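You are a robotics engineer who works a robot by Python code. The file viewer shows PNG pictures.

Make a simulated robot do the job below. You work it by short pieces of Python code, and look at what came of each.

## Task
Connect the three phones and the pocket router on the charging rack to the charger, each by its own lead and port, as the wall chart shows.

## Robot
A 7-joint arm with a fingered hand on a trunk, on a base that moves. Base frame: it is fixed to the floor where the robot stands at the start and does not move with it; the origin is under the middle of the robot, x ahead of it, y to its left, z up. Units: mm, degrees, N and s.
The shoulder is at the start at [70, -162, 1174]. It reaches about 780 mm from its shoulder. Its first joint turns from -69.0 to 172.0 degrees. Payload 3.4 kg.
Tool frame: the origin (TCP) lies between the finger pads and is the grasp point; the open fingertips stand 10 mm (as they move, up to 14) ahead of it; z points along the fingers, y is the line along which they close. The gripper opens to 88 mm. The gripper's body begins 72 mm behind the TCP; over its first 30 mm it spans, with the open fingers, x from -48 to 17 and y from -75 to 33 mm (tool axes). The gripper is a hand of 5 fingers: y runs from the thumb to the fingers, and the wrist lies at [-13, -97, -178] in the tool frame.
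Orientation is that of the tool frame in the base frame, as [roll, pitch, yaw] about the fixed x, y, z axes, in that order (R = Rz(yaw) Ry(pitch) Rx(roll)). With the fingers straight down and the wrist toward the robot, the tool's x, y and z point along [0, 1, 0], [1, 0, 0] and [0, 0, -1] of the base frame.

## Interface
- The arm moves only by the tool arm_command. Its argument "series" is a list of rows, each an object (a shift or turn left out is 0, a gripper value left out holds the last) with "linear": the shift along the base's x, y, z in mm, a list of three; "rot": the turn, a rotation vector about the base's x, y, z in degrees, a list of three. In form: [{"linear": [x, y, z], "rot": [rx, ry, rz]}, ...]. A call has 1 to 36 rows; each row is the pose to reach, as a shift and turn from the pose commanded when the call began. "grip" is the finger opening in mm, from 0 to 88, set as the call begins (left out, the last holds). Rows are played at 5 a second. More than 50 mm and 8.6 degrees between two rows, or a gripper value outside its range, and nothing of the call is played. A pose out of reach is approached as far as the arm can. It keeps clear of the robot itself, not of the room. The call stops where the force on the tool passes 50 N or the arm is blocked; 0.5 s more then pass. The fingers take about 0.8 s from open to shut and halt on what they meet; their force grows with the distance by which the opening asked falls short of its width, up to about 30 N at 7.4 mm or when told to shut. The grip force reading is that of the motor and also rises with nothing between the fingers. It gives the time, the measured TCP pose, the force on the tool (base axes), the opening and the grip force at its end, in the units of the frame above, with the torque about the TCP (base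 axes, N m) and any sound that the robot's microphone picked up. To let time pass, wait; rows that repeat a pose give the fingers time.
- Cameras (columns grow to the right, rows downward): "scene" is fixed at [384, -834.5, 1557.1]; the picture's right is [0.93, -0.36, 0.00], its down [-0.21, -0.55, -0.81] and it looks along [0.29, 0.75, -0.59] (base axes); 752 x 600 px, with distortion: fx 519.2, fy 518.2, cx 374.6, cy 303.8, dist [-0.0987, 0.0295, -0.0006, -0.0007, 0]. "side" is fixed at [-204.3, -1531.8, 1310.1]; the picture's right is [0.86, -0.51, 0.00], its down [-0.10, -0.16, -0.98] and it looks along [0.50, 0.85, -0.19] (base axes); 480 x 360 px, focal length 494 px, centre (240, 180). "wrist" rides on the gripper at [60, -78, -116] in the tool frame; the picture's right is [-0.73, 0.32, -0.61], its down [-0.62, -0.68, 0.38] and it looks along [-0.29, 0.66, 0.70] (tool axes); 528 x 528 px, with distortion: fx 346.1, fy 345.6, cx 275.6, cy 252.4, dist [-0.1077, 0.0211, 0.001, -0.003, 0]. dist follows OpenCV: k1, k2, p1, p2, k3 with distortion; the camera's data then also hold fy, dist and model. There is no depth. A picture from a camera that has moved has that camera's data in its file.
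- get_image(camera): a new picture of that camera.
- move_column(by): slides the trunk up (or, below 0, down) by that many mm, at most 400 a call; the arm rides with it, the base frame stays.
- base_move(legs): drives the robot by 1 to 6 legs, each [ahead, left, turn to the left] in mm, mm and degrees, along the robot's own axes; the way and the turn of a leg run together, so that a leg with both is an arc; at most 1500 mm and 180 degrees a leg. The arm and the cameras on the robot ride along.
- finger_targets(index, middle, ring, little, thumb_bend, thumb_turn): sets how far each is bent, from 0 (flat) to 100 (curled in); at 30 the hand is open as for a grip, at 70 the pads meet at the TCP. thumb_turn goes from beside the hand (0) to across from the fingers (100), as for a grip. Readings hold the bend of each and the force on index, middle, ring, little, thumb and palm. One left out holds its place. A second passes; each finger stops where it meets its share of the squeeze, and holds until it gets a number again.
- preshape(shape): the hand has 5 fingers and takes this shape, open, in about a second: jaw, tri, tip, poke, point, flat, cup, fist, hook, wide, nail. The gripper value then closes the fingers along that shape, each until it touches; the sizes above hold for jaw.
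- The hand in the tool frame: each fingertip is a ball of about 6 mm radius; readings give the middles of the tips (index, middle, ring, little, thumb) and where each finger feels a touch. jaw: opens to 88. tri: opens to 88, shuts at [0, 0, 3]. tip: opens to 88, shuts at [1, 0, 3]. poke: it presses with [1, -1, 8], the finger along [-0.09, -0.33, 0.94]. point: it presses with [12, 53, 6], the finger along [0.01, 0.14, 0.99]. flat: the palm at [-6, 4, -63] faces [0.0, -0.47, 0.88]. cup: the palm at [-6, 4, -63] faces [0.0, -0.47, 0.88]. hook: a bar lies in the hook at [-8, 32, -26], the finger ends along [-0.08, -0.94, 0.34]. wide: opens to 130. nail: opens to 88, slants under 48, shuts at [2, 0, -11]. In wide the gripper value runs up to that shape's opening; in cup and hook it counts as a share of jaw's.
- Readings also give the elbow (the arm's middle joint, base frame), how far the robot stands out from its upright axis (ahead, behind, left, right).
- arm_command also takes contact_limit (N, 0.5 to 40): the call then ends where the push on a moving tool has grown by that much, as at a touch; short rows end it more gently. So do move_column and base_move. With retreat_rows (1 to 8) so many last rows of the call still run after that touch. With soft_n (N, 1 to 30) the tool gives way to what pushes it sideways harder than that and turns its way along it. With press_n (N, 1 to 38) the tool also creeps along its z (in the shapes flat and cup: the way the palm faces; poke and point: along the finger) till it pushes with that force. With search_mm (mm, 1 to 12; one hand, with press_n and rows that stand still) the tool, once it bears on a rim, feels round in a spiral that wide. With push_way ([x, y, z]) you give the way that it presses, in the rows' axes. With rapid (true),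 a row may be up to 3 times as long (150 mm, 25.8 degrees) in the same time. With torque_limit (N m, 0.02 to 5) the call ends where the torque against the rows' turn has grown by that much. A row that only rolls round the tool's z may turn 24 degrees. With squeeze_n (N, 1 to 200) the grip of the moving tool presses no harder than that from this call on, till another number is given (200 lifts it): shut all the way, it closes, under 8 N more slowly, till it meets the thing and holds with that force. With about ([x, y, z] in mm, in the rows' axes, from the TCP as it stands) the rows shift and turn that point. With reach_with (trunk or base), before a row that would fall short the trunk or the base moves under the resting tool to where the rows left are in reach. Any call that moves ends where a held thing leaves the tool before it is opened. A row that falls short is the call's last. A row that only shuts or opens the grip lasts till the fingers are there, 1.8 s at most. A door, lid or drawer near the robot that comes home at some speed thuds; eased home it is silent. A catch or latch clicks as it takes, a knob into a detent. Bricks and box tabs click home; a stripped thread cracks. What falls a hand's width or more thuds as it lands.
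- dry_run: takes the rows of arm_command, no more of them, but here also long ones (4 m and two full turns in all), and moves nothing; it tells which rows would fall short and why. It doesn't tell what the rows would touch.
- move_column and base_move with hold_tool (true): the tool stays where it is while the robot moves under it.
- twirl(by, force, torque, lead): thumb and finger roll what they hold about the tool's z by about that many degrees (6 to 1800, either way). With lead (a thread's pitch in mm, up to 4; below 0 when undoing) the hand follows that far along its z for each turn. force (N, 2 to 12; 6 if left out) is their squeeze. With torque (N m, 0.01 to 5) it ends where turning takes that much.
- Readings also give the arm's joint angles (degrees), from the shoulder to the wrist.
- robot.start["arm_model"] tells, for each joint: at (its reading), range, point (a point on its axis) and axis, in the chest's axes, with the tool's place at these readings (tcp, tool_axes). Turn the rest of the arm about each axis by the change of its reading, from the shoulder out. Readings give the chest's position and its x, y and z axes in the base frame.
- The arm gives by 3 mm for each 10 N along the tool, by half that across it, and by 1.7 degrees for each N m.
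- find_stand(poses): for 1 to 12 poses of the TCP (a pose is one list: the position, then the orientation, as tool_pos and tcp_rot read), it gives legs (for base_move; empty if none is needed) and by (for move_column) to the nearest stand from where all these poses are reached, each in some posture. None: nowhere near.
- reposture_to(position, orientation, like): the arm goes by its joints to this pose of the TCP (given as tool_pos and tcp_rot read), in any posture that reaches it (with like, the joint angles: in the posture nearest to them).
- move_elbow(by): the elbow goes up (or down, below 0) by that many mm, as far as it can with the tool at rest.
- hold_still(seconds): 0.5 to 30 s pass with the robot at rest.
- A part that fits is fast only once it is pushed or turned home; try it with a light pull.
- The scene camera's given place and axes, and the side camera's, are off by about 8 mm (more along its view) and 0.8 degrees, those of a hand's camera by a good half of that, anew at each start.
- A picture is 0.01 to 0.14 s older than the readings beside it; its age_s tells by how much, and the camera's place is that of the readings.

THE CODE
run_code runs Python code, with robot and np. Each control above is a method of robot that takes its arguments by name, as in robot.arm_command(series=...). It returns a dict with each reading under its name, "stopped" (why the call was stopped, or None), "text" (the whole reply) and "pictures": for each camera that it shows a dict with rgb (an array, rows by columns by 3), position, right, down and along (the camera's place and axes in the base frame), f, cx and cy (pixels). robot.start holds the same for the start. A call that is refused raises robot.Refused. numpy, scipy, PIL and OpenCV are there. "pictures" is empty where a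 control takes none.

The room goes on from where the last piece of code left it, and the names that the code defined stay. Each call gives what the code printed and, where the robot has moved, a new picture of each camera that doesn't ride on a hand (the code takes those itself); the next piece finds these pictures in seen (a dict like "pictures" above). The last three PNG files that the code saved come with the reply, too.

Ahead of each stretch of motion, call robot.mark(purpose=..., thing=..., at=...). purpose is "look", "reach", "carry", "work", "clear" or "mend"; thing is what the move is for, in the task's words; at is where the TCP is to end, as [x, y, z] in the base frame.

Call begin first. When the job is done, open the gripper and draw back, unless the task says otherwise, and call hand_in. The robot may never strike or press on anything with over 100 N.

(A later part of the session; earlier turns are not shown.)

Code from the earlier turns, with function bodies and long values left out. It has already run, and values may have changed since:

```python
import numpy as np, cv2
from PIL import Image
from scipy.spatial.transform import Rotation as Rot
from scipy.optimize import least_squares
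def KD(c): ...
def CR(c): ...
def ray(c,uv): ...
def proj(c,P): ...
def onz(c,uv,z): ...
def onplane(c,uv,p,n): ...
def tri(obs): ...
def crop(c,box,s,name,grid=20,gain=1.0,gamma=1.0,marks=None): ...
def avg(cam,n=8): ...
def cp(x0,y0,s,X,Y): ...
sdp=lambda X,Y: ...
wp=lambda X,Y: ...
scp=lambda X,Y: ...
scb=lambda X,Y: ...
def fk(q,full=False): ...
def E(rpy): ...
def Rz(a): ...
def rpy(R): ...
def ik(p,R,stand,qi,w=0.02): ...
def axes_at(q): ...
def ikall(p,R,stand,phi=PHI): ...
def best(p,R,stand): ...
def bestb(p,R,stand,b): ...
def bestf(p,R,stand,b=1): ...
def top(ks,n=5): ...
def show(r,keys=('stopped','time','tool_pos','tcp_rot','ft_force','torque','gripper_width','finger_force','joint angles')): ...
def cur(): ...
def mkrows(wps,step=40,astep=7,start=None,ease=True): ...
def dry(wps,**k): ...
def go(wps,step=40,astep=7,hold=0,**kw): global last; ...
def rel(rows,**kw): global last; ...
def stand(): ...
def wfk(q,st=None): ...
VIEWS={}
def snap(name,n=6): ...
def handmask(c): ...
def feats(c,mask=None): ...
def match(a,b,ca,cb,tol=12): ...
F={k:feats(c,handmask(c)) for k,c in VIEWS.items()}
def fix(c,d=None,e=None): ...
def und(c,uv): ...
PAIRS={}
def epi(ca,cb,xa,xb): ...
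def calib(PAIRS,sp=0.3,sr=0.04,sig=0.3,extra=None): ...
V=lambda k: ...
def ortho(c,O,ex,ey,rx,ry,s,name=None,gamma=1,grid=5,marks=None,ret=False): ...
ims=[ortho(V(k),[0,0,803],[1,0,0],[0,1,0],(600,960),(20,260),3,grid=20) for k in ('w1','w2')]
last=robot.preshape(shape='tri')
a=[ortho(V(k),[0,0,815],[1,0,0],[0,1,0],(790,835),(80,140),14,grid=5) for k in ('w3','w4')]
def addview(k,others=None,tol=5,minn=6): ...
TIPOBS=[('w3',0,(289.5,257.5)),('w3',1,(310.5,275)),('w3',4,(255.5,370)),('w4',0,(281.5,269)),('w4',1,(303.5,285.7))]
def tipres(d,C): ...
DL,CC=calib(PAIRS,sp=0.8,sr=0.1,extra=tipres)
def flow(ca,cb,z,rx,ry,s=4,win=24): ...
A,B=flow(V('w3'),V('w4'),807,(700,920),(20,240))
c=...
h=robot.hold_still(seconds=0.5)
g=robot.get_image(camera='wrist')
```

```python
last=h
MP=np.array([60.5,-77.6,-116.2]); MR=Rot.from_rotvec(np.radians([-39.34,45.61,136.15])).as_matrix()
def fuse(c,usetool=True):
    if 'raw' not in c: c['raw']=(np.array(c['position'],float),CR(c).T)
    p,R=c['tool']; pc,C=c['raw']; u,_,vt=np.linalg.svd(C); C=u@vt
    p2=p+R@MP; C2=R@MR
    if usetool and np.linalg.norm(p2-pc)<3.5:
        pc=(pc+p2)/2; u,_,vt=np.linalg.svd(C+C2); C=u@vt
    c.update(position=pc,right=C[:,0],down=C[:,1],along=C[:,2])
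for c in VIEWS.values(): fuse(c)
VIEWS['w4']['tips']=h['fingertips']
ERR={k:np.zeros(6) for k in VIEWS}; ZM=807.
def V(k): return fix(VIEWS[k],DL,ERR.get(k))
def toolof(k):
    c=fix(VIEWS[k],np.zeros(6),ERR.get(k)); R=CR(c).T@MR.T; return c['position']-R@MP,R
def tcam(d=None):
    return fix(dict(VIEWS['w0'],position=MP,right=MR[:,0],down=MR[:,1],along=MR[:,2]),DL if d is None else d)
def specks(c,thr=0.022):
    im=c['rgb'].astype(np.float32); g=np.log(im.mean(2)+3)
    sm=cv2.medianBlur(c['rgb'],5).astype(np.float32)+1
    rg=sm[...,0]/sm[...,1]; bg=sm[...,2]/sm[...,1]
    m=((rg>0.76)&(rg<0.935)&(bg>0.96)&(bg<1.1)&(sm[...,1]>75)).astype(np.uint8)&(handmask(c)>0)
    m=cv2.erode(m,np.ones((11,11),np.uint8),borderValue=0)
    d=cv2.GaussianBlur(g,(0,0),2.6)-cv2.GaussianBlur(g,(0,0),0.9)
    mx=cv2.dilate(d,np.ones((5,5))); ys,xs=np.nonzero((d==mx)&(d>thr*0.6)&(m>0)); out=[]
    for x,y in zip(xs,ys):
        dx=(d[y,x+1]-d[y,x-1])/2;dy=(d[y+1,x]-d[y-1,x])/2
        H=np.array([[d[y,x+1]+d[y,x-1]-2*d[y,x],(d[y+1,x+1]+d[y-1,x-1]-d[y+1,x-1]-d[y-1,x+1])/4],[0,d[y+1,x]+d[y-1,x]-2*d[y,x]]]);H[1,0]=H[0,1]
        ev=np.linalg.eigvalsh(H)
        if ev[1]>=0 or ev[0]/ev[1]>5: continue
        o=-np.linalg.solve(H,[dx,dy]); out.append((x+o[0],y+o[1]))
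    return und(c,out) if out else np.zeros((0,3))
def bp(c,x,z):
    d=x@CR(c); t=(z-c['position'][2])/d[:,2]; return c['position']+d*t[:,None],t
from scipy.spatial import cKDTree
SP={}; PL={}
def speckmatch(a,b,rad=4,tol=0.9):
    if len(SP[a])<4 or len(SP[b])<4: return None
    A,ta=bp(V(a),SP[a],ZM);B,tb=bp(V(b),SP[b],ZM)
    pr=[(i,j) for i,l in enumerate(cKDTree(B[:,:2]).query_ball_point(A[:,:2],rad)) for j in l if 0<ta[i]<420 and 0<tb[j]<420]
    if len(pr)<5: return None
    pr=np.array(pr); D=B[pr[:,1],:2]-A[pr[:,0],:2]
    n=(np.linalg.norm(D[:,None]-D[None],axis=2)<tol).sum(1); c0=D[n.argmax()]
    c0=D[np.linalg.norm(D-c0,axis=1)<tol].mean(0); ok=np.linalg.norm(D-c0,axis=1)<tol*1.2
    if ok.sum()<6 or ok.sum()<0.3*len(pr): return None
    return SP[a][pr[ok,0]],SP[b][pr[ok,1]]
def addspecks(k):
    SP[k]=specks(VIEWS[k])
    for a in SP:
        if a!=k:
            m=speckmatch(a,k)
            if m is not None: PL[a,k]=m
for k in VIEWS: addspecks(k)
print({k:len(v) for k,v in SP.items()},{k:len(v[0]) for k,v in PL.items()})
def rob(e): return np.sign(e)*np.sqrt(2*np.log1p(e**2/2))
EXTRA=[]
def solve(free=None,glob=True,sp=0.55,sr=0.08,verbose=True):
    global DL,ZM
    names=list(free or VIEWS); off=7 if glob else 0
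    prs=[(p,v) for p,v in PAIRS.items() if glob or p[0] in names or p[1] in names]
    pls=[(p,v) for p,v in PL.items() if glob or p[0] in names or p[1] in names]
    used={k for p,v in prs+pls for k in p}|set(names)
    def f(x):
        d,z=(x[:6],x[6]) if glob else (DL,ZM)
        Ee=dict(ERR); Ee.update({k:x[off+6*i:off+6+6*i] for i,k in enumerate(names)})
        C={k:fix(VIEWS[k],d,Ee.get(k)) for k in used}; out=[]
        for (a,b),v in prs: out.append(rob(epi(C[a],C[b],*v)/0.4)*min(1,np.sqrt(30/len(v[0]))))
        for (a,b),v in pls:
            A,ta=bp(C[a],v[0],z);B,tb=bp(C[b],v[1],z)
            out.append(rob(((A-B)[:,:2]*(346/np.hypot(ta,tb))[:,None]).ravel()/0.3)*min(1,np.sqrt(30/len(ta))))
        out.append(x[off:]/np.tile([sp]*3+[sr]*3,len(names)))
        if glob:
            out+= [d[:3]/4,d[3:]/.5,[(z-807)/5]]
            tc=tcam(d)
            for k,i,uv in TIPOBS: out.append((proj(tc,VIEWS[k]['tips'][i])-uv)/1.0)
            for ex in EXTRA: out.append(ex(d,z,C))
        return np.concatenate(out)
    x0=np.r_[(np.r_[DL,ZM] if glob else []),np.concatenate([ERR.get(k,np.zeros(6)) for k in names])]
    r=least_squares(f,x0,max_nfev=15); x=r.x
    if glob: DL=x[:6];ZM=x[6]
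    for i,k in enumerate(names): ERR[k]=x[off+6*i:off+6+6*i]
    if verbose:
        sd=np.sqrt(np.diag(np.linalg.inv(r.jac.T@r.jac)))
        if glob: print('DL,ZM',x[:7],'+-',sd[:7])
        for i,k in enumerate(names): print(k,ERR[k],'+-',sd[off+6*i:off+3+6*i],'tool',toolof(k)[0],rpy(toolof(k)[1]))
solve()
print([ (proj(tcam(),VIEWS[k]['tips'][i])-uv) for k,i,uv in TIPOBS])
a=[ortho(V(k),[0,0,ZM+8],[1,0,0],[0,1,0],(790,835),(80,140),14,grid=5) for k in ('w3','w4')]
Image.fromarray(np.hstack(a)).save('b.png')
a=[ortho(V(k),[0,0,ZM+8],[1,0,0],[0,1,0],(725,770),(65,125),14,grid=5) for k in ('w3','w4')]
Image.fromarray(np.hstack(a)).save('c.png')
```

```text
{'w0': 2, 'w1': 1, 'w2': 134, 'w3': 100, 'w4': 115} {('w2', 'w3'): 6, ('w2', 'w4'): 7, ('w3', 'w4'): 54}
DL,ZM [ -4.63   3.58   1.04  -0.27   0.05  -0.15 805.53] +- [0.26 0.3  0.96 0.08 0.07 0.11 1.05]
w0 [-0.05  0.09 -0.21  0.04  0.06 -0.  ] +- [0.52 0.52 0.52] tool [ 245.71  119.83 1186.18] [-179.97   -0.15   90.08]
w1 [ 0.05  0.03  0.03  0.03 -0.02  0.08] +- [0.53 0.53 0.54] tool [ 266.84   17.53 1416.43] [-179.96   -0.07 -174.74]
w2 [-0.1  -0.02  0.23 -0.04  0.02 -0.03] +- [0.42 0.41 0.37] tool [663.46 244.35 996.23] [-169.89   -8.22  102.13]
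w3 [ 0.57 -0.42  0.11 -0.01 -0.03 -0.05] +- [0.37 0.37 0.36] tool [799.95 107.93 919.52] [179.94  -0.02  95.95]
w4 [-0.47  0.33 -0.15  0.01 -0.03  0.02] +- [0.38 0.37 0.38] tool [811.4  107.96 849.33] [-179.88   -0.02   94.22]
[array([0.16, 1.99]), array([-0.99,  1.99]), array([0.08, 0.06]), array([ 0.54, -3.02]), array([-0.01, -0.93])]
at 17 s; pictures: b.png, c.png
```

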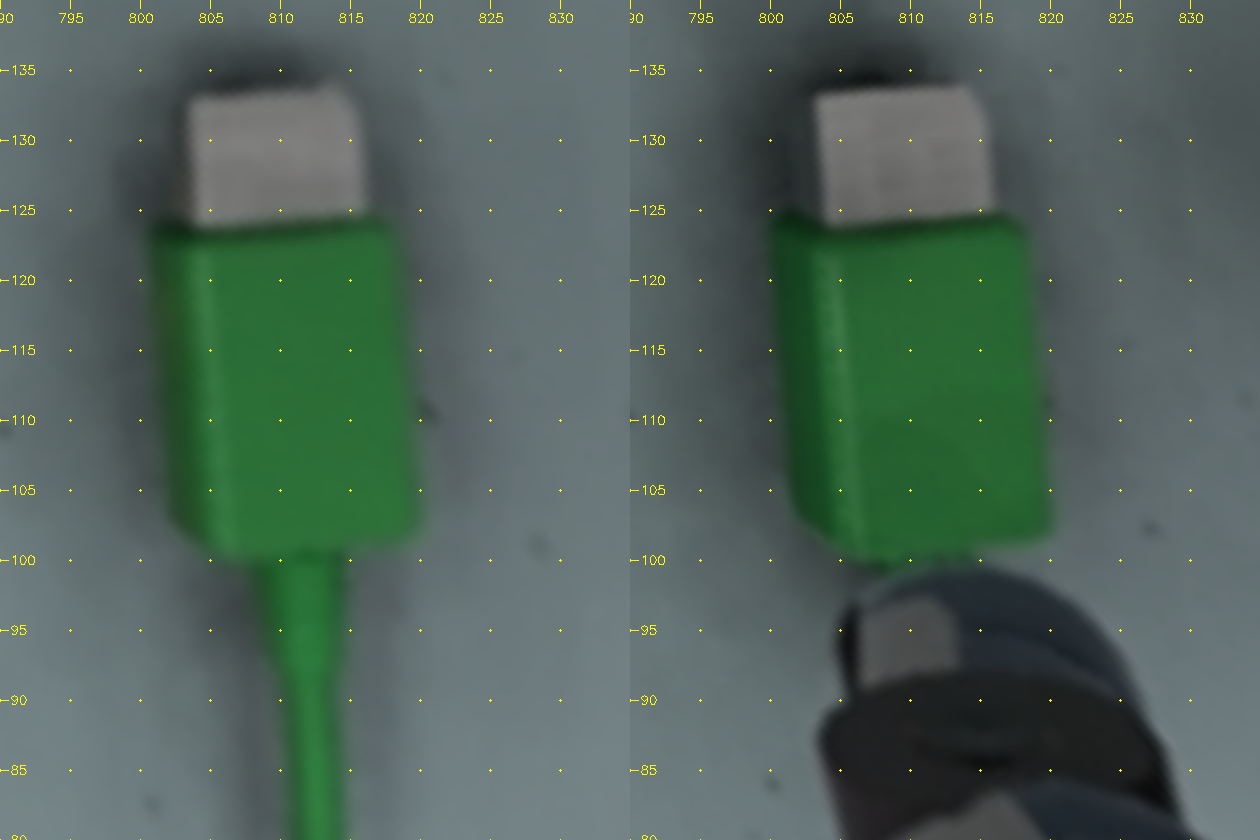

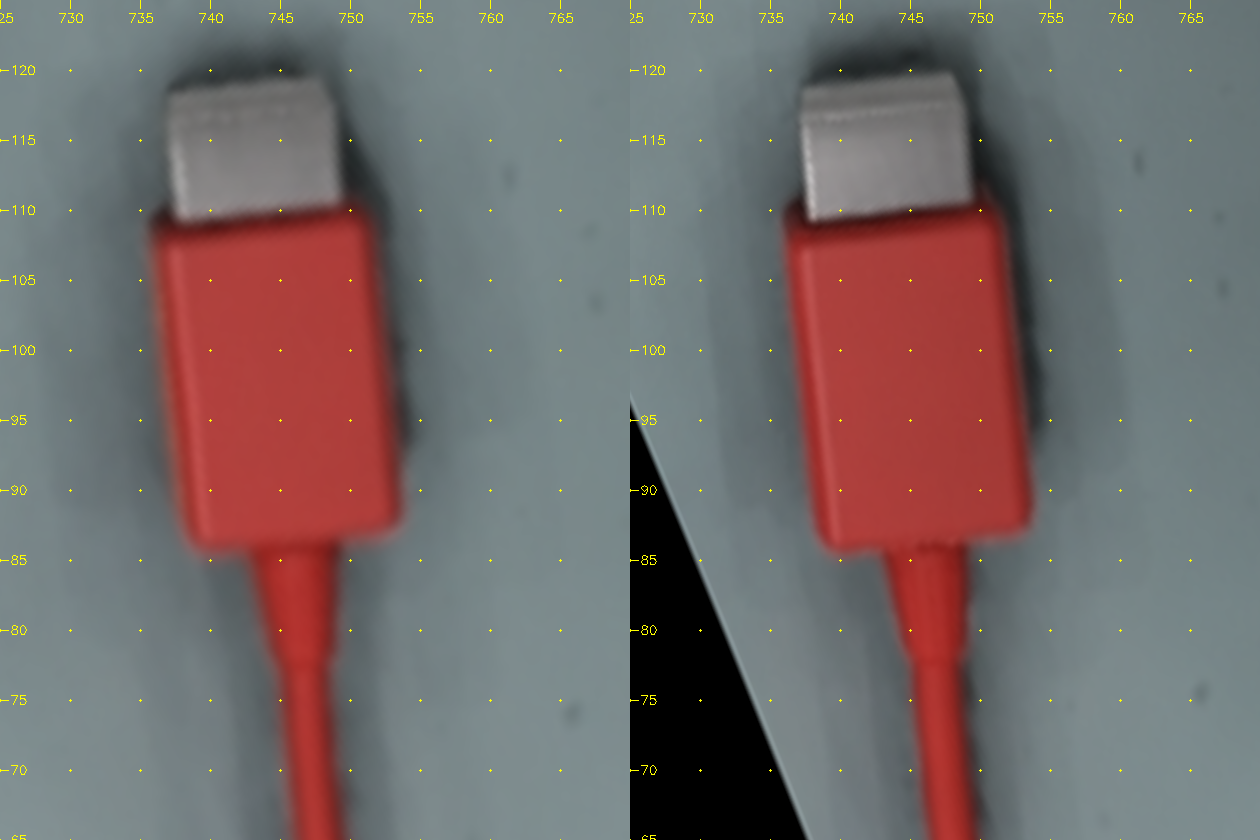

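```python
def snap(name,n=6,sift_with=None,loc=True):
    c=avg('wrist',n); c['tool']=cur(); c['tips']=last.get('fingertips'); fuse(c); VIEWS[name]=c; ERR[name]=np.zeros(6)
    if loc:
        addspecks(name)
        if sift_with: addview(name,sift_with)
        print('speck links',{p[0]:len(v[0]) for p,v in PL.items() if p[1]==name})
        solve([name],glob=False)
    return V(name)
c=snap('w5')
tp=proj(tcam(),c['tips']); print(tp)
crop(c,(240,240,340,370),9,'a.png',10,gamma=.6,marks=tp)
crop(VIEWS['w4'],(240,240,340,370),9,'b.png',10,gamma=.6,marks=tp)
```

```text
speck links {'w2': 6, 'w3': 64, 'w4': 98}
w5 [-0.37  0.33 -0.1  -0.03 -0.01 -0.02] +- [0.14 0.07 0.11] tool [811.51 108.06 849.69] [-179.87   -0.04   94.24]
[[282.04 265.98]
 [303.49 284.77]
 [402.17 322.7 ]
 [431.75 338.33]
 [262.45 355.91]]
at 17 s; pictures: a.png, b.png
```

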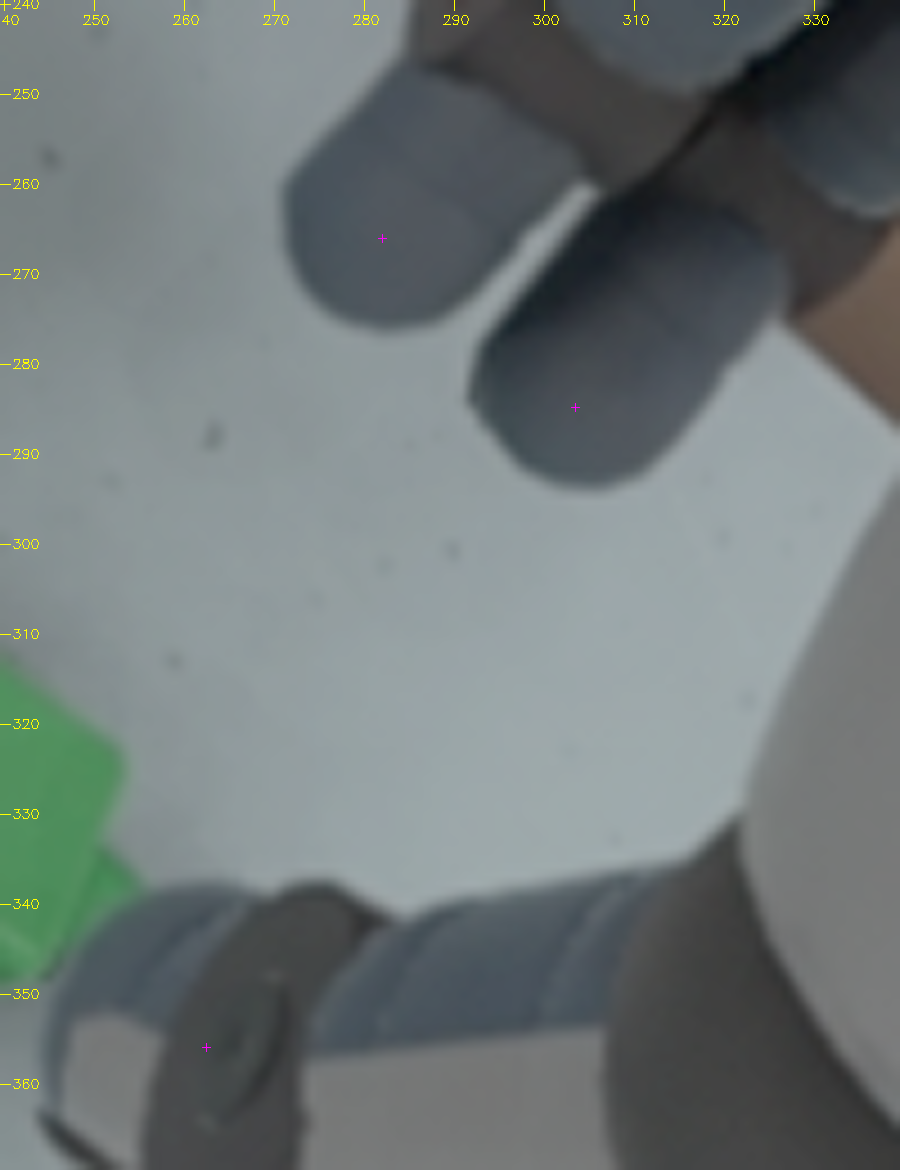

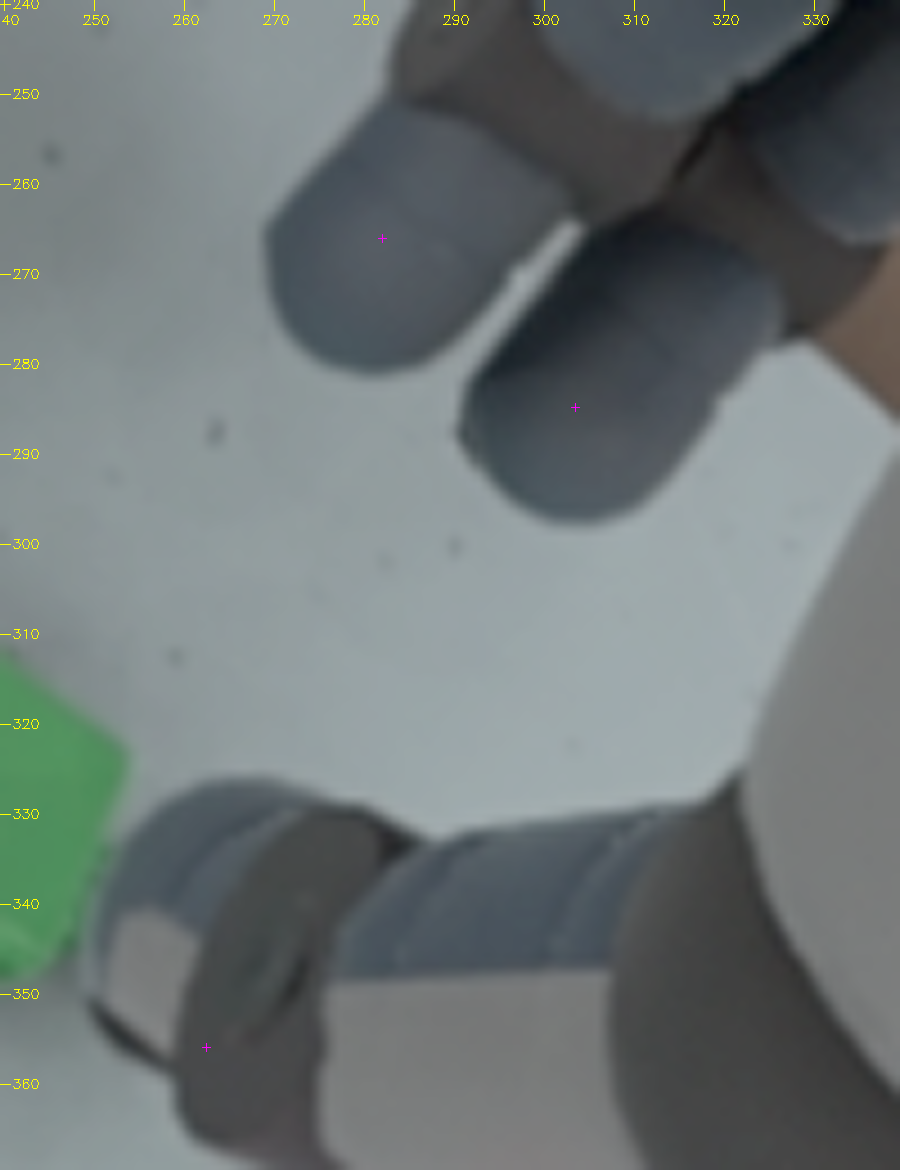

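```python
TIPOBS=[('w3',0,(289.5,257.5)),('w3',1,(310.5,275)),('w3',4,(255.5,370)),('w5',0,(283,264.3)),('w5',1,(304.3,282.3)),('w5',4,(262.5,355.5))]
solve(); print([ (proj(tcam(),VIEWS[k]['tips'][i])-uv) for k,i,uv in TIPOBS])
ortho(V('w5'),[0,0,ZM+8],[1,0,0],[0,1,0],(790,835),(85,140),16,'a.png',grid=5)
EST=toolof('w5')
def Rx(a): return Rot.from_euler('x',a,degrees=True).as_matrix()
def Ry(a): return Rot.from_euler('y',a,degrees=True).as_matrix()
def dry(wps,**k):
    rows=mkrows(wps,start=EST,**k); d=robot.dry_run(series=rows); print(len(rows),'rows:',d['text'].split('\n')[0]); return d
def send(rows,**kw):
    global last,EST
    last=robot.arm_command(series=rows,**kw); show(last)
    for k in last:
        if k not in ('stopped','text','time','tool_pos','tcp_rot','ft_force','torque','gripper_width','finger_force','joint angles','pictures','shape','bend','fingertips','finger forces','elbow','trunk travel left (down, up)','robot x, y, heading','stands out','chest position','chest axes',"joints allow a turn about the tool's z of"): print('   ',k,':',last[k])
    p=EST[0]+rows[-1].get('linear',[0,0,0]); R=Rot.from_rotvec(np.radians(rows[-1].get('rot',[0,0,0]))).as_matrix()@EST[1]
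    if last['stopped'] or 'press_n' in kw or 'soft_n' in kw or np.linalg.norm(p-cur()[0])>3: EST=cur()
    else: EST=(p,R)
    return last
def go(wps,step=40,astep=7,hold=0,ease=True,**kw):
    rows=mkrows(wps,step,astep,start=EST,ease=ease); rows+=[rows[-1]]*hold
    return send(rows,**kw)
def rel(vs,**kw): return send([{'linear':[round(float(x),2) for x in a]} for a in vs],**kw)
_snap=snap
def snap(name,**k):
    global EST
    c=_snap(name,**k); EST=toolof(name); return c
```

```text
DL,ZM [ -4.85   4.38   2.64  -0.3    0.08  -0.12 803.82] +- [0.24 0.29 0.89 0.07 0.07 0.1  0.95]
w0 [-0.04  0.19 -0.2   0.06  0.06  0.02] +- [0.52 0.52 0.52] tool [ 245.75  119.99 1186.16] [-179.97   -0.17   90.1 ]
w1 [ 0.02 -0.11 -0.01 -0.    0.    0.06] +- [0.53 0.53 0.54] tool [ 266.8    17.31 1416.32] [-179.93   -0.09 -174.76]
w2 [ 0.14 -0.16  0.35 -0.04  0.01 -0.03] +- [0.41 0.39 0.36] tool [663.74 244.22 996.37] [-169.91   -8.22  102.13]
w3 [ 0.61 -0.47  0.18 -0.01 -0.03 -0.04] +- [0.33 0.31 0.32] tool [799.98 107.9  919.59] [179.94  -0.02  95.95]
w4 [-0.42  0.28 -0.16  0.01 -0.04  0.02] +- [0.32 0.31 0.32] tool [811.48 107.92 849.32] [-179.89   -0.03   94.22]
w5 [-0.3   0.27 -0.11 -0.03 -0.01 -0.01] +- [0.33 0.31 0.32] tool [811.59 108.02 849.69] [-179.87   -0.05   94.25]
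[array([0.58, 0.24]), array([-0.39,  0.44]), array([ 0.31, -0.72]), array([-0.59, -0.04]), array([-0.24,  0.96]), array([ 0.25, -0.53])]
at 17 s; pictures: a.png
```

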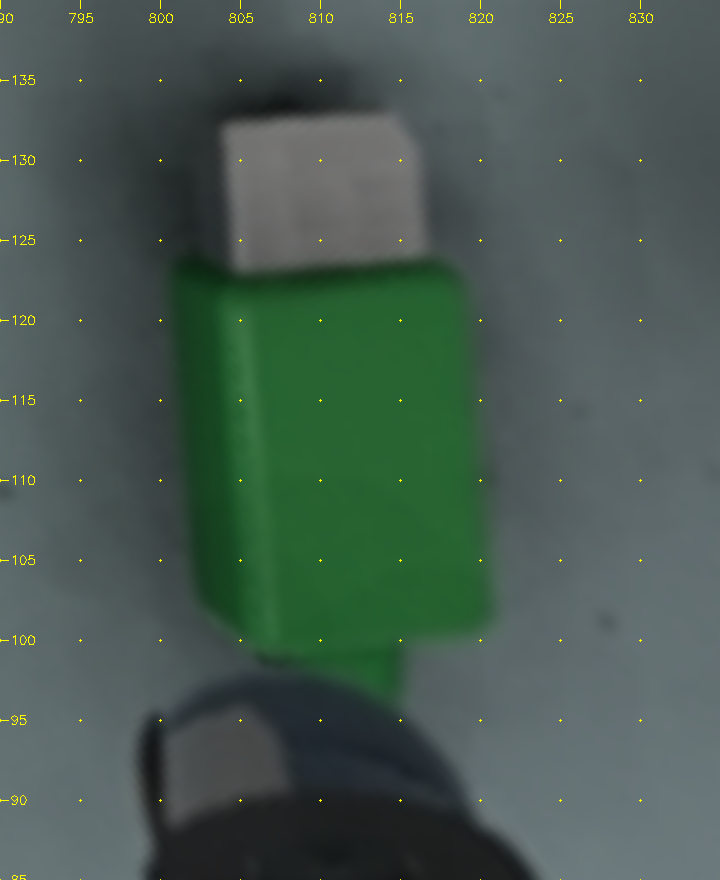

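```python
TILT=Rx(-2)@Ry(2)
Rg=E([180,0,94.2])@TILT
robot.mark(purpose='reach',thing='green lead, charger plug',at=[812.4,109.2,813])
go([([812.4,109.2,822],Rg)],step=15,grip=26)
rel([[0,0,-3*i] for i in range(1,6)],contact_limit=2.5)
print(last['finger forces'],last['fingertips'])
c=snap('w6'); crop(c,(190,220,350,380),6,'a.png',10,gamma=.7)
```

```text
stopped: None | time: 18.2 | tool_pos: [814.1, 110.4, 821.2] | tcp_rot: [178.1, -1.8, 94.3] | ft_force: [0.2, 0.0, 0.0] | torque: [0.02, 0.0, 0.0] | gripper_width: 25.4 | finger_force: 0.1 | joint angles: [46.9, 50.3, -125.8, 75.7, -148.5, 57.9, -9.3]
stopped: stopped in row 5: the force on the tool changed by as much as was asked; the commanded pose now lies on the row's line, as far along as the tool got | time: 19.7 | tool_pos: [814.2, 111.0, 813.6] | tcp_rot: [178.2, -1.7, 94.2] | ft_force: [-0.5, -0.9, 0.7] | torque: [-0.03, 0.0, 0.0] | gripper_width: 25.4 | finger_force: 0.1 | joint angles: [45.6, 49.0, -125.4, 72.9, -148.2, 56.5, -9.5]
    stopped in row 5 : the force on the tool changed by as much as was asked; the commanded pose now lies on the row's line, as far along as the tool got
[0.0, 0.0, 0.1, 0.1, 0.0, 0.1] [[6.7, 19.1, 3.6], [-6.4, 19.2, 2.9], [-20.7, -5.9, -47.5], [-31.2, -7.3, -51.6], [-0.9, -20.2, 3.0]]
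speck links {'w3': 42, 'w4': 67, 'w5': 66}
w6 [-0.22 -0.7  -0.27  0.02 -0.    0.03] +- [0.08 0.05 0.08] tool [813.98 110.53 813.38] [178.16  -1.74  94.29]
at 20 s; pictures: scene, side, a.png
```

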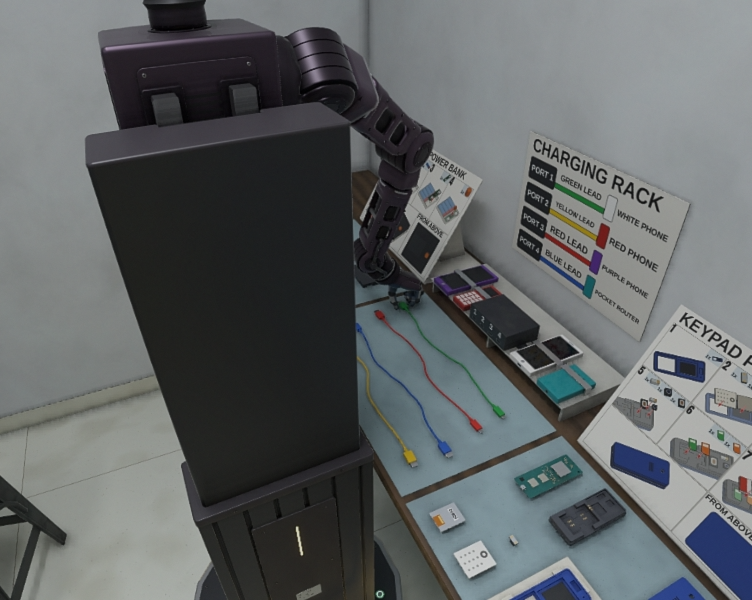

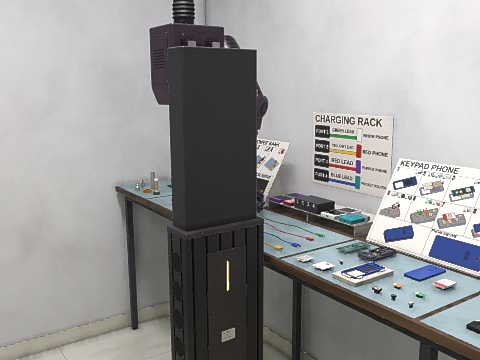

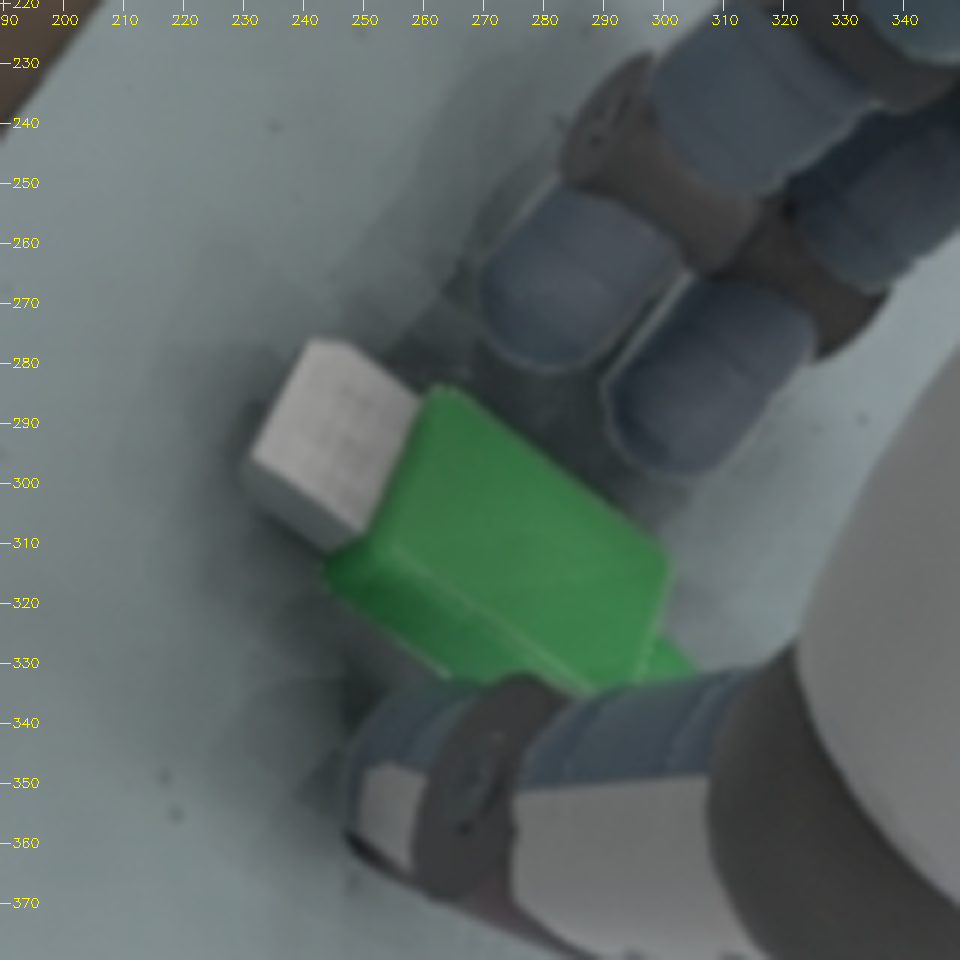

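```python
rel([[-1.5,-1.6,0]])
send([{'linear':[0,0,0]}]*4,grip=0,squeeze_n=18)
print(last['finger forces'],last['fingertips'])
c=snap('w7'); crop(c,(190,220,350,380),6,'a.png',10,gamma=.7)
```

```text
stopped: None | time: 20.4 | tool_pos: [813.3, 109.0, 811.8] | tcp_rot: [178.2, -1.8, 94.3] | ft_force: [-0.4, 0.0, 1.4] | torque: [0.0, -0.01, 0.02] | gripper_width: 25.5 | finger_force: 0.0 | joint angles: [45.4, 48.9, -125.4, 73.1, -148.3, 56.7, -9.2]
    touch : [None, None, None, None, [3.2, -22.6, 10.5]]
stopped: None | time: 22.2 | tool_pos: [812.9, 108.9, 811.6] | tcp_rot: [178.2, -1.8, 94.3] | ft_force: [0.1, -1.1, 0.5] | torque: [0.0, -0.06, 0.02] | gripper_width: 9.8 | finger_force: 18.0 | joint angles: [45.4, 48.8, -125.4, 73.0, -148.3, 56.7, -9.1]
    mean force : [-0.43, -0.09, 1.79]
    touch : [[6.9, 7.5, 2.8], [-8.8, 7.3, 3.1], None, None, [-0.1, -8.3, 3.7]]
[9.1, 8.4, 0.0, 0.0, 18.0, 0.0] [[7.3, 12.6, 2.5], [-10.3, 9.2, 3.3], [-20.2, -5.9, -50.6], [-30.8, -6.9, -55.2], [0.0, -12.3, 2.0]]
speck links {'w3': 40, 'w4': 59, 'w5': 62, 'w6': 75}
w7 [-0.41 -0.5   0.65  0.03 -0.03 -0.08] +- [0.07 0.05 0.07] tool [812.25 109.18 812.95] [178.09  -1.79  94.31]
at 22 s; pictures: scene, side, a.png
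```

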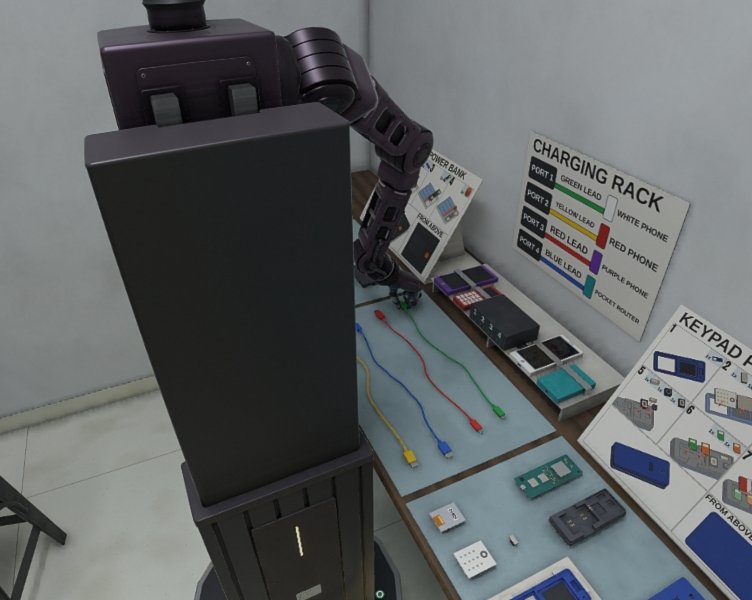

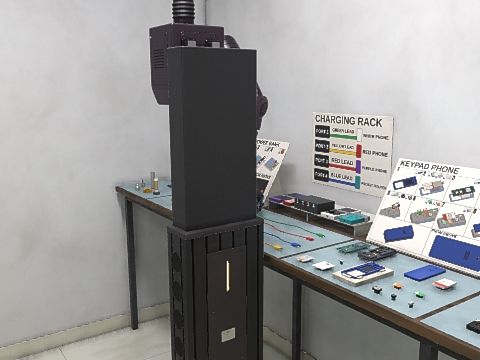

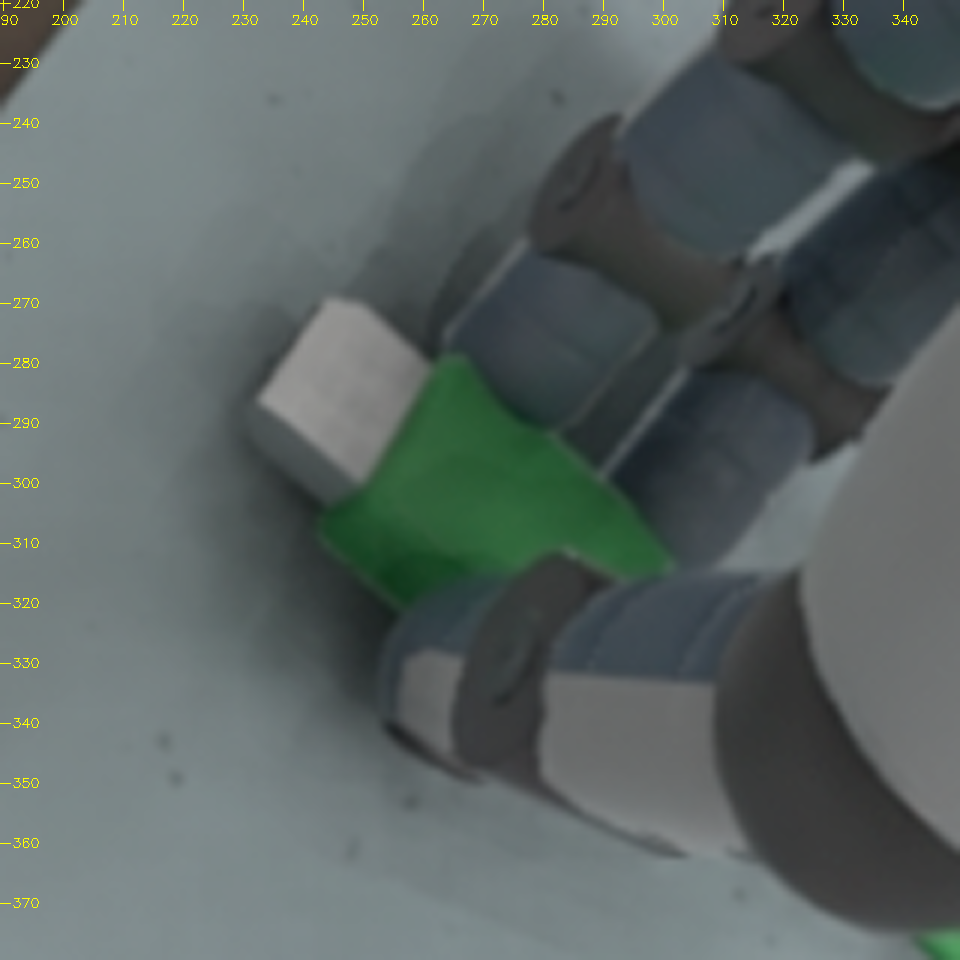

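```python
from scipy.ndimage import map_coordinates
def edgepts(c,segs,T,rad=3,n=None):
    # segs: list of (P0,P1) in object frame; T=(p,R). returns measured points for each seg
    im=cv2.GaussianBlur(c['rgb'].astype(np.float32),(0,0),0.5); out=[]
    for si,(a,b) in enumerate(segs):
        A,B=proj(c,T[0]+T[1]@np.array(a,float)),proj(c,T[0]+T[1]@np.array(b,float)); L=np.linalg.norm(B-A)
        d=(B-A)/L; nn=np.array([-d[1],d[0]]); m=max(2,int(L/2.5))
        for t in np.linspace(0,1,m):
            s=np.arange(-rad-1,rad+1.01,0.25); P0=A+(B-A)*t
            prof=0
            for w in (-.8,0,.8):
                q=P0+s[:,None]*nn+w*d
                prof=prof+np.stack([map_coordinates(im[...,ch],[q[:,1],q[:,0]],order=1) for ch in range(3)],1)/3
            g=np.linalg.norm(prof[4:]-prof[:-4],axis=1); ss=s[2:-2]; gw=g*np.exp(-ss**2/(2*(1.2*rad)**2)); i=gw.argmax()
            if i<2 or i>len(g)-3 or g[i]<5: continue
            lo=max(0,i-3);hi=min(len(g),i+4); w_=np.clip(g[lo:hi]-0.6*g[i],0,None); o=(w_*ss[lo:hi]).sum()/w_.sum()
            out.append((si,P0+o*nn))
    return out
def eres(c,segs,T,pts):
    S=np.array(segs,float); U=proj(c,S.reshape(-1,3)@T[1].T+T[0]).reshape(-1,2,2)
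    i=np.array([p[0] for p in pts]); P=np.array([p[1] for p in pts]); d=U[i,1]-U[i,0]; d/=np.linalg.norm(d,axis=1)[:,None]
    e=P-U[i,0]; return e[:,0]*-d[:,1]+e[:,1]*d[:,0]
def draw(c,segs,T,pts,box,s,name=None,gamma=.7):
    crop(c,box,s,'_t.jpg',10,gamma=gamma); a=np.array(Image.open('_t.jpg')).copy(); f=lambda u:(int((u[0]-box[0]+.5)*s),int((u[1]-box[1]+.5)*s))
    for p,q in segs: cv2.line(a,f(proj(c,T[0]+T[1]@np.array(p,float))),f(proj(c,T[0]+T[1]@np.array(q,float))),(255,0,255),1,cv2.LINE_AA)
    for i,p in pts: cv2.circle(a,f(p),2,(255,255,0),-1)
    if name: Image.fromarray(a).save(name)
    return a
def segsA(D,held=False):
    w,t,L,W,T,LB=D; c=0.7; r=0.35
    s=[((1,w,-t),(L-2.5,w,-t)),((1,-w,-t),(L-.7,-w+.2,-t+.2)),((L,-w+c+1,-t+c),(L,w-c-1,-t+c)),((0,-w+1,-t),(0,w-1,-t)),
       ((-2,-W+r,T-r),(-7 if held else -12,-W+r,T-r))]
    if held: s+=[((-12,W-r,-T+r),(-21,W-r,-T+r))]
    else: s+=[((-2,W-r,-T+r),(-21,W-r,-T+r)),((-LB+r,2.5+1,-T+r),(-LB+r,W-2,-T+r))]
    s+=[((2,-w,t),(L-2.5,-w,t))]
    return s
D0=np.array([5.9,2.25,10.5,7.6,4,23.5])
def Tflat(x,y,h,z): return np.array([x,y,z]),E([180,0,h])
ks=['w3','w4','w5','w6']; x=np.r_[811.4,123,94.2,D0]
for it,rad in enumerate((3,2,1.5)):
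    P={k:edgepts(V(k),segsA(x[3:]),Tflat(*x[:3],ZM+x[7]),rad) for k in ks}
    f=lambda x:np.r_[np.concatenate([rob(eres(V(k),segsA(x[3:]),Tflat(*x[:3],ZM+x[7]),P[k])/.3) for k in ks]),(x[3:]-D0)/1]
    r=least_squares(f,x); x=r.x; print(x,np.median(abs(r.fun))*.3)
DA=x[3:]; xg=x
a=draw(V('w6'),segsA(DA),Tflat(*x[:3],ZM+x[7]),P['w6'],(220,260,320,345),10,'a.png')
```

```text
[811.35 123.11  94.49   6.1    2.09   9.27   7.56   4.6   23.25] 0.09410215129285633
[811.38 123.1   94.54   6.12   2.07   9.26   7.59   4.57  23.26] 0.07335198094001634
[811.42 123.08  94.49   6.12   2.03   9.26   7.63   4.54  23.26] 0.07018058737678608
at 22 s; pictures: a.png
```

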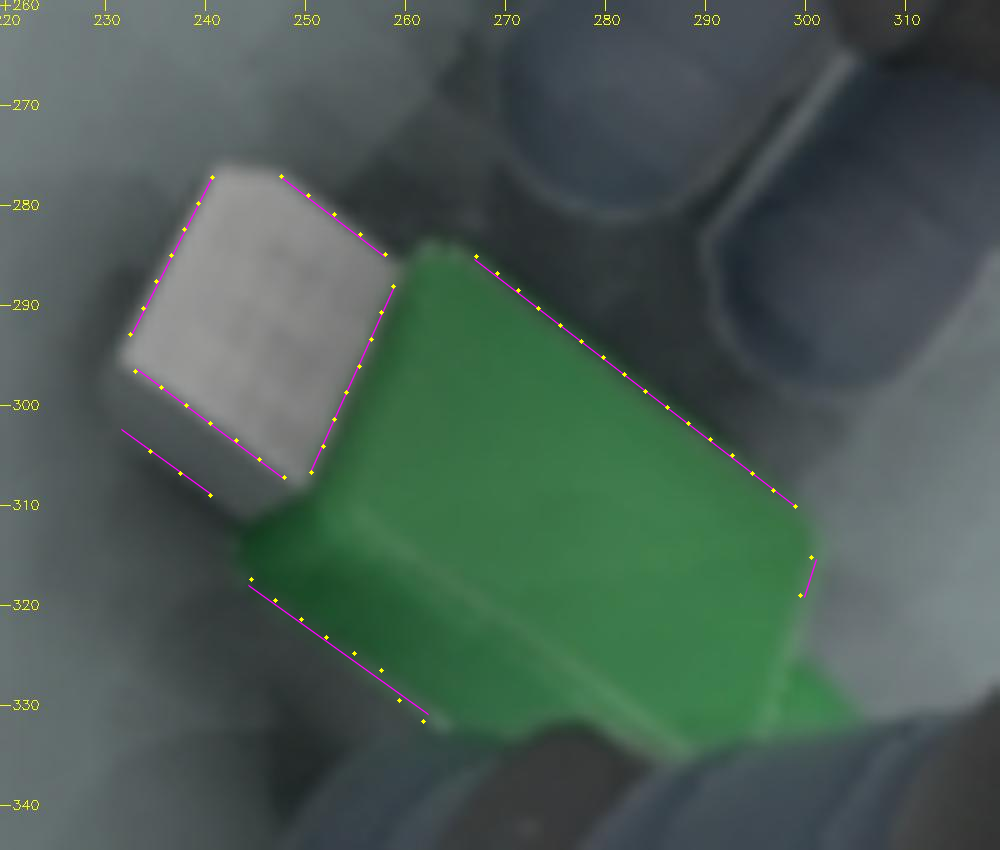

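```python
robot.mark(purpose='carry',thing='green lead, charger plug to port 1',at=[897,-47,858])
wps=[([812,105,840],None),([815,-35,860],E([180,0,50])@TILT)]
dry(wps)
go(wps,step=30,astep=6)
print(last['finger forces'],last['fingertips'],last.get('touch'))
c=snap('w8'); crop(c,(0,0,528,528),2,'a.png',50,gamma=.8); crop(c,(190,220,350,380),6,'b.png',10,gamma=.7)
```

```text
9 rows: every row is in reach
stopped: None | time: 24.8 | tool_pos: [813.6, -36.2, 859.4] | tcp_rot: [177.7, -2.2, 50.3] | ft_force: [0.3, 0.0, 0.1] | torque: [0.04, 0.01, 0.0] | gripper_width: 9.2 | finger_force: 18.5 | joint angles: [39.6, 63.8, -117.4, 94.6, -131.0, 66.2, 17.1]
    touch : [[6.4, 8.3, 2.5], [-5.4, 9.0, 3.7], None, None, [-0.2, -8.4, 2.6]]
[7.9, 9.5, 0.0, 0.0, 17.4, 0.1] [[7.1, 11.5, 3.2], [-6.4, 10.5, 3.7], [-21.0, -4.5, -54.9], [-31.5, -5.0, -58.4], [0.9, -12.2, 2.7]] [[6.4, 8.3, 2.5], [-5.4, 9.0, 3.7], None, None, [-0.2, -8.4, 2.6]]
speck links {'w3': 12, 'w4': 18, 'w5': 17, 'w6': 24, 'w7': 21}
w8 [-0.75 -0.2   1.21 -0.1   0.02 -0.1 ] +- [0.19 0.19 0.13] tool [812.74 -35.1  860.7 ] [177.62  -2.11  50.17]
at 25 s; pictures: scene, side, a.png, b.png
```

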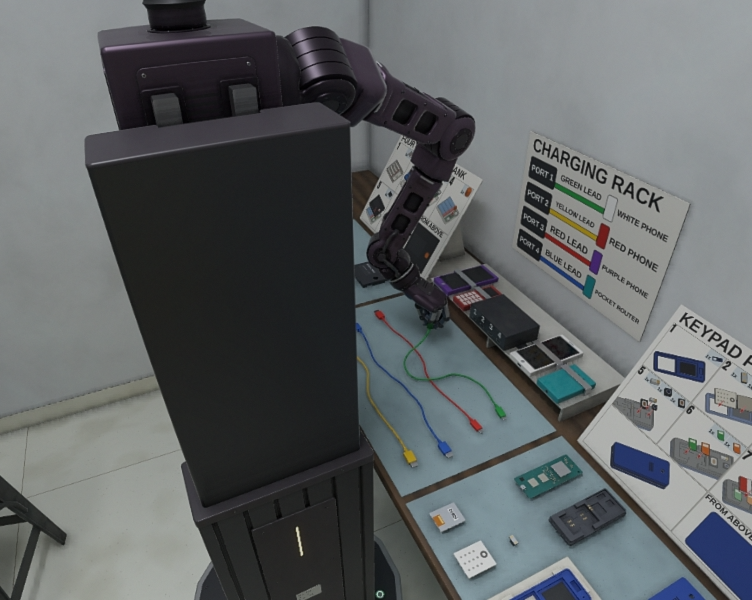

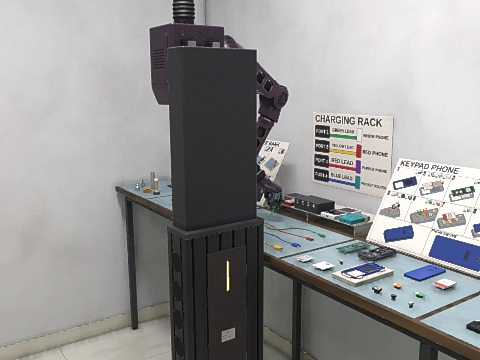

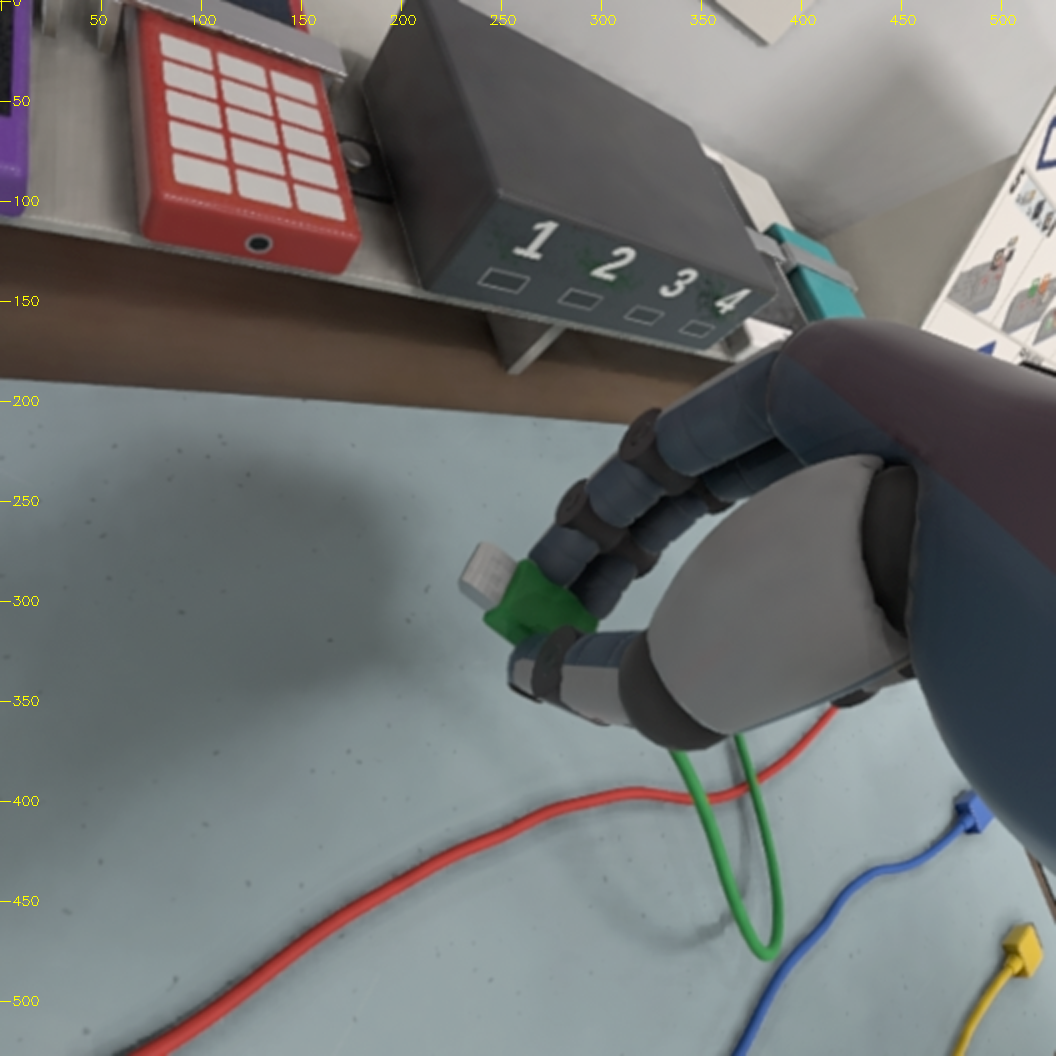

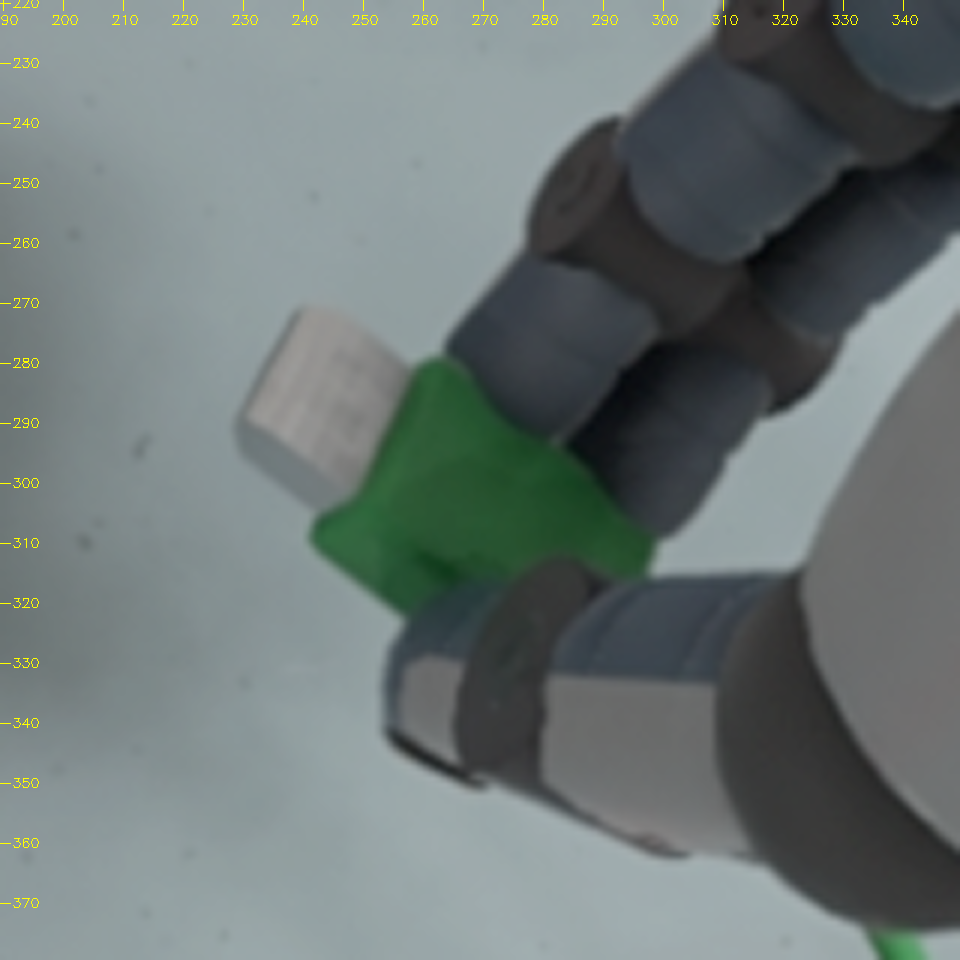

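```python
addview('w8',['w3','w0','w5'],tol=3)
print({p:len(v[0]) for p,v in PAIRS.items() if 'w8' in p})
solve()
crop(VIEWS['w8'],(205,85,395,185),7,'a.png',10,gamma=.7)
PSI=3.7
def face(psi): 
    a=np.radians(psi); return np.array([np.cos(a),np.sin(a),0]),np.array([np.sin(a),-np.cos(a),0])
nrm,rgt=face(PSI)
for nm,a,b in [('p2',(290.2,149.5),(424.5,367.3)),('p3',(322.3,157.7),(441.8,383.5)),('p4',(348.5,164.3),(457.8,398.6))]:
    print(nm,tri([(V('w8'),a),(V('w3'),b)]))
O=np.array([914,-47,855.])
ims=[ortho(V(k),O,rgt,[0,0,1],(-25,115),(-20,40),9,grid=5,gamma=.7) for k in ('w8','w3')]
Image.fromarray(np.vstack(ims)).save('b.png')
```

```text
Traceback (most recent call last):
  File "code27", line 2, in <module>
    addview('w8',['w3','w0','w5'],tol=3)
    ~~~~~~~^^^^^^^^^^^^^^^^^^^^^^^^^^^^^
  File "code18", line 6, in addview
    o=match(F[a],F[k],V(a),V(k),tol)
            ~^^^
KeyError: 'w5'
at 25 s; pictures: none, as the robot has not moved
```

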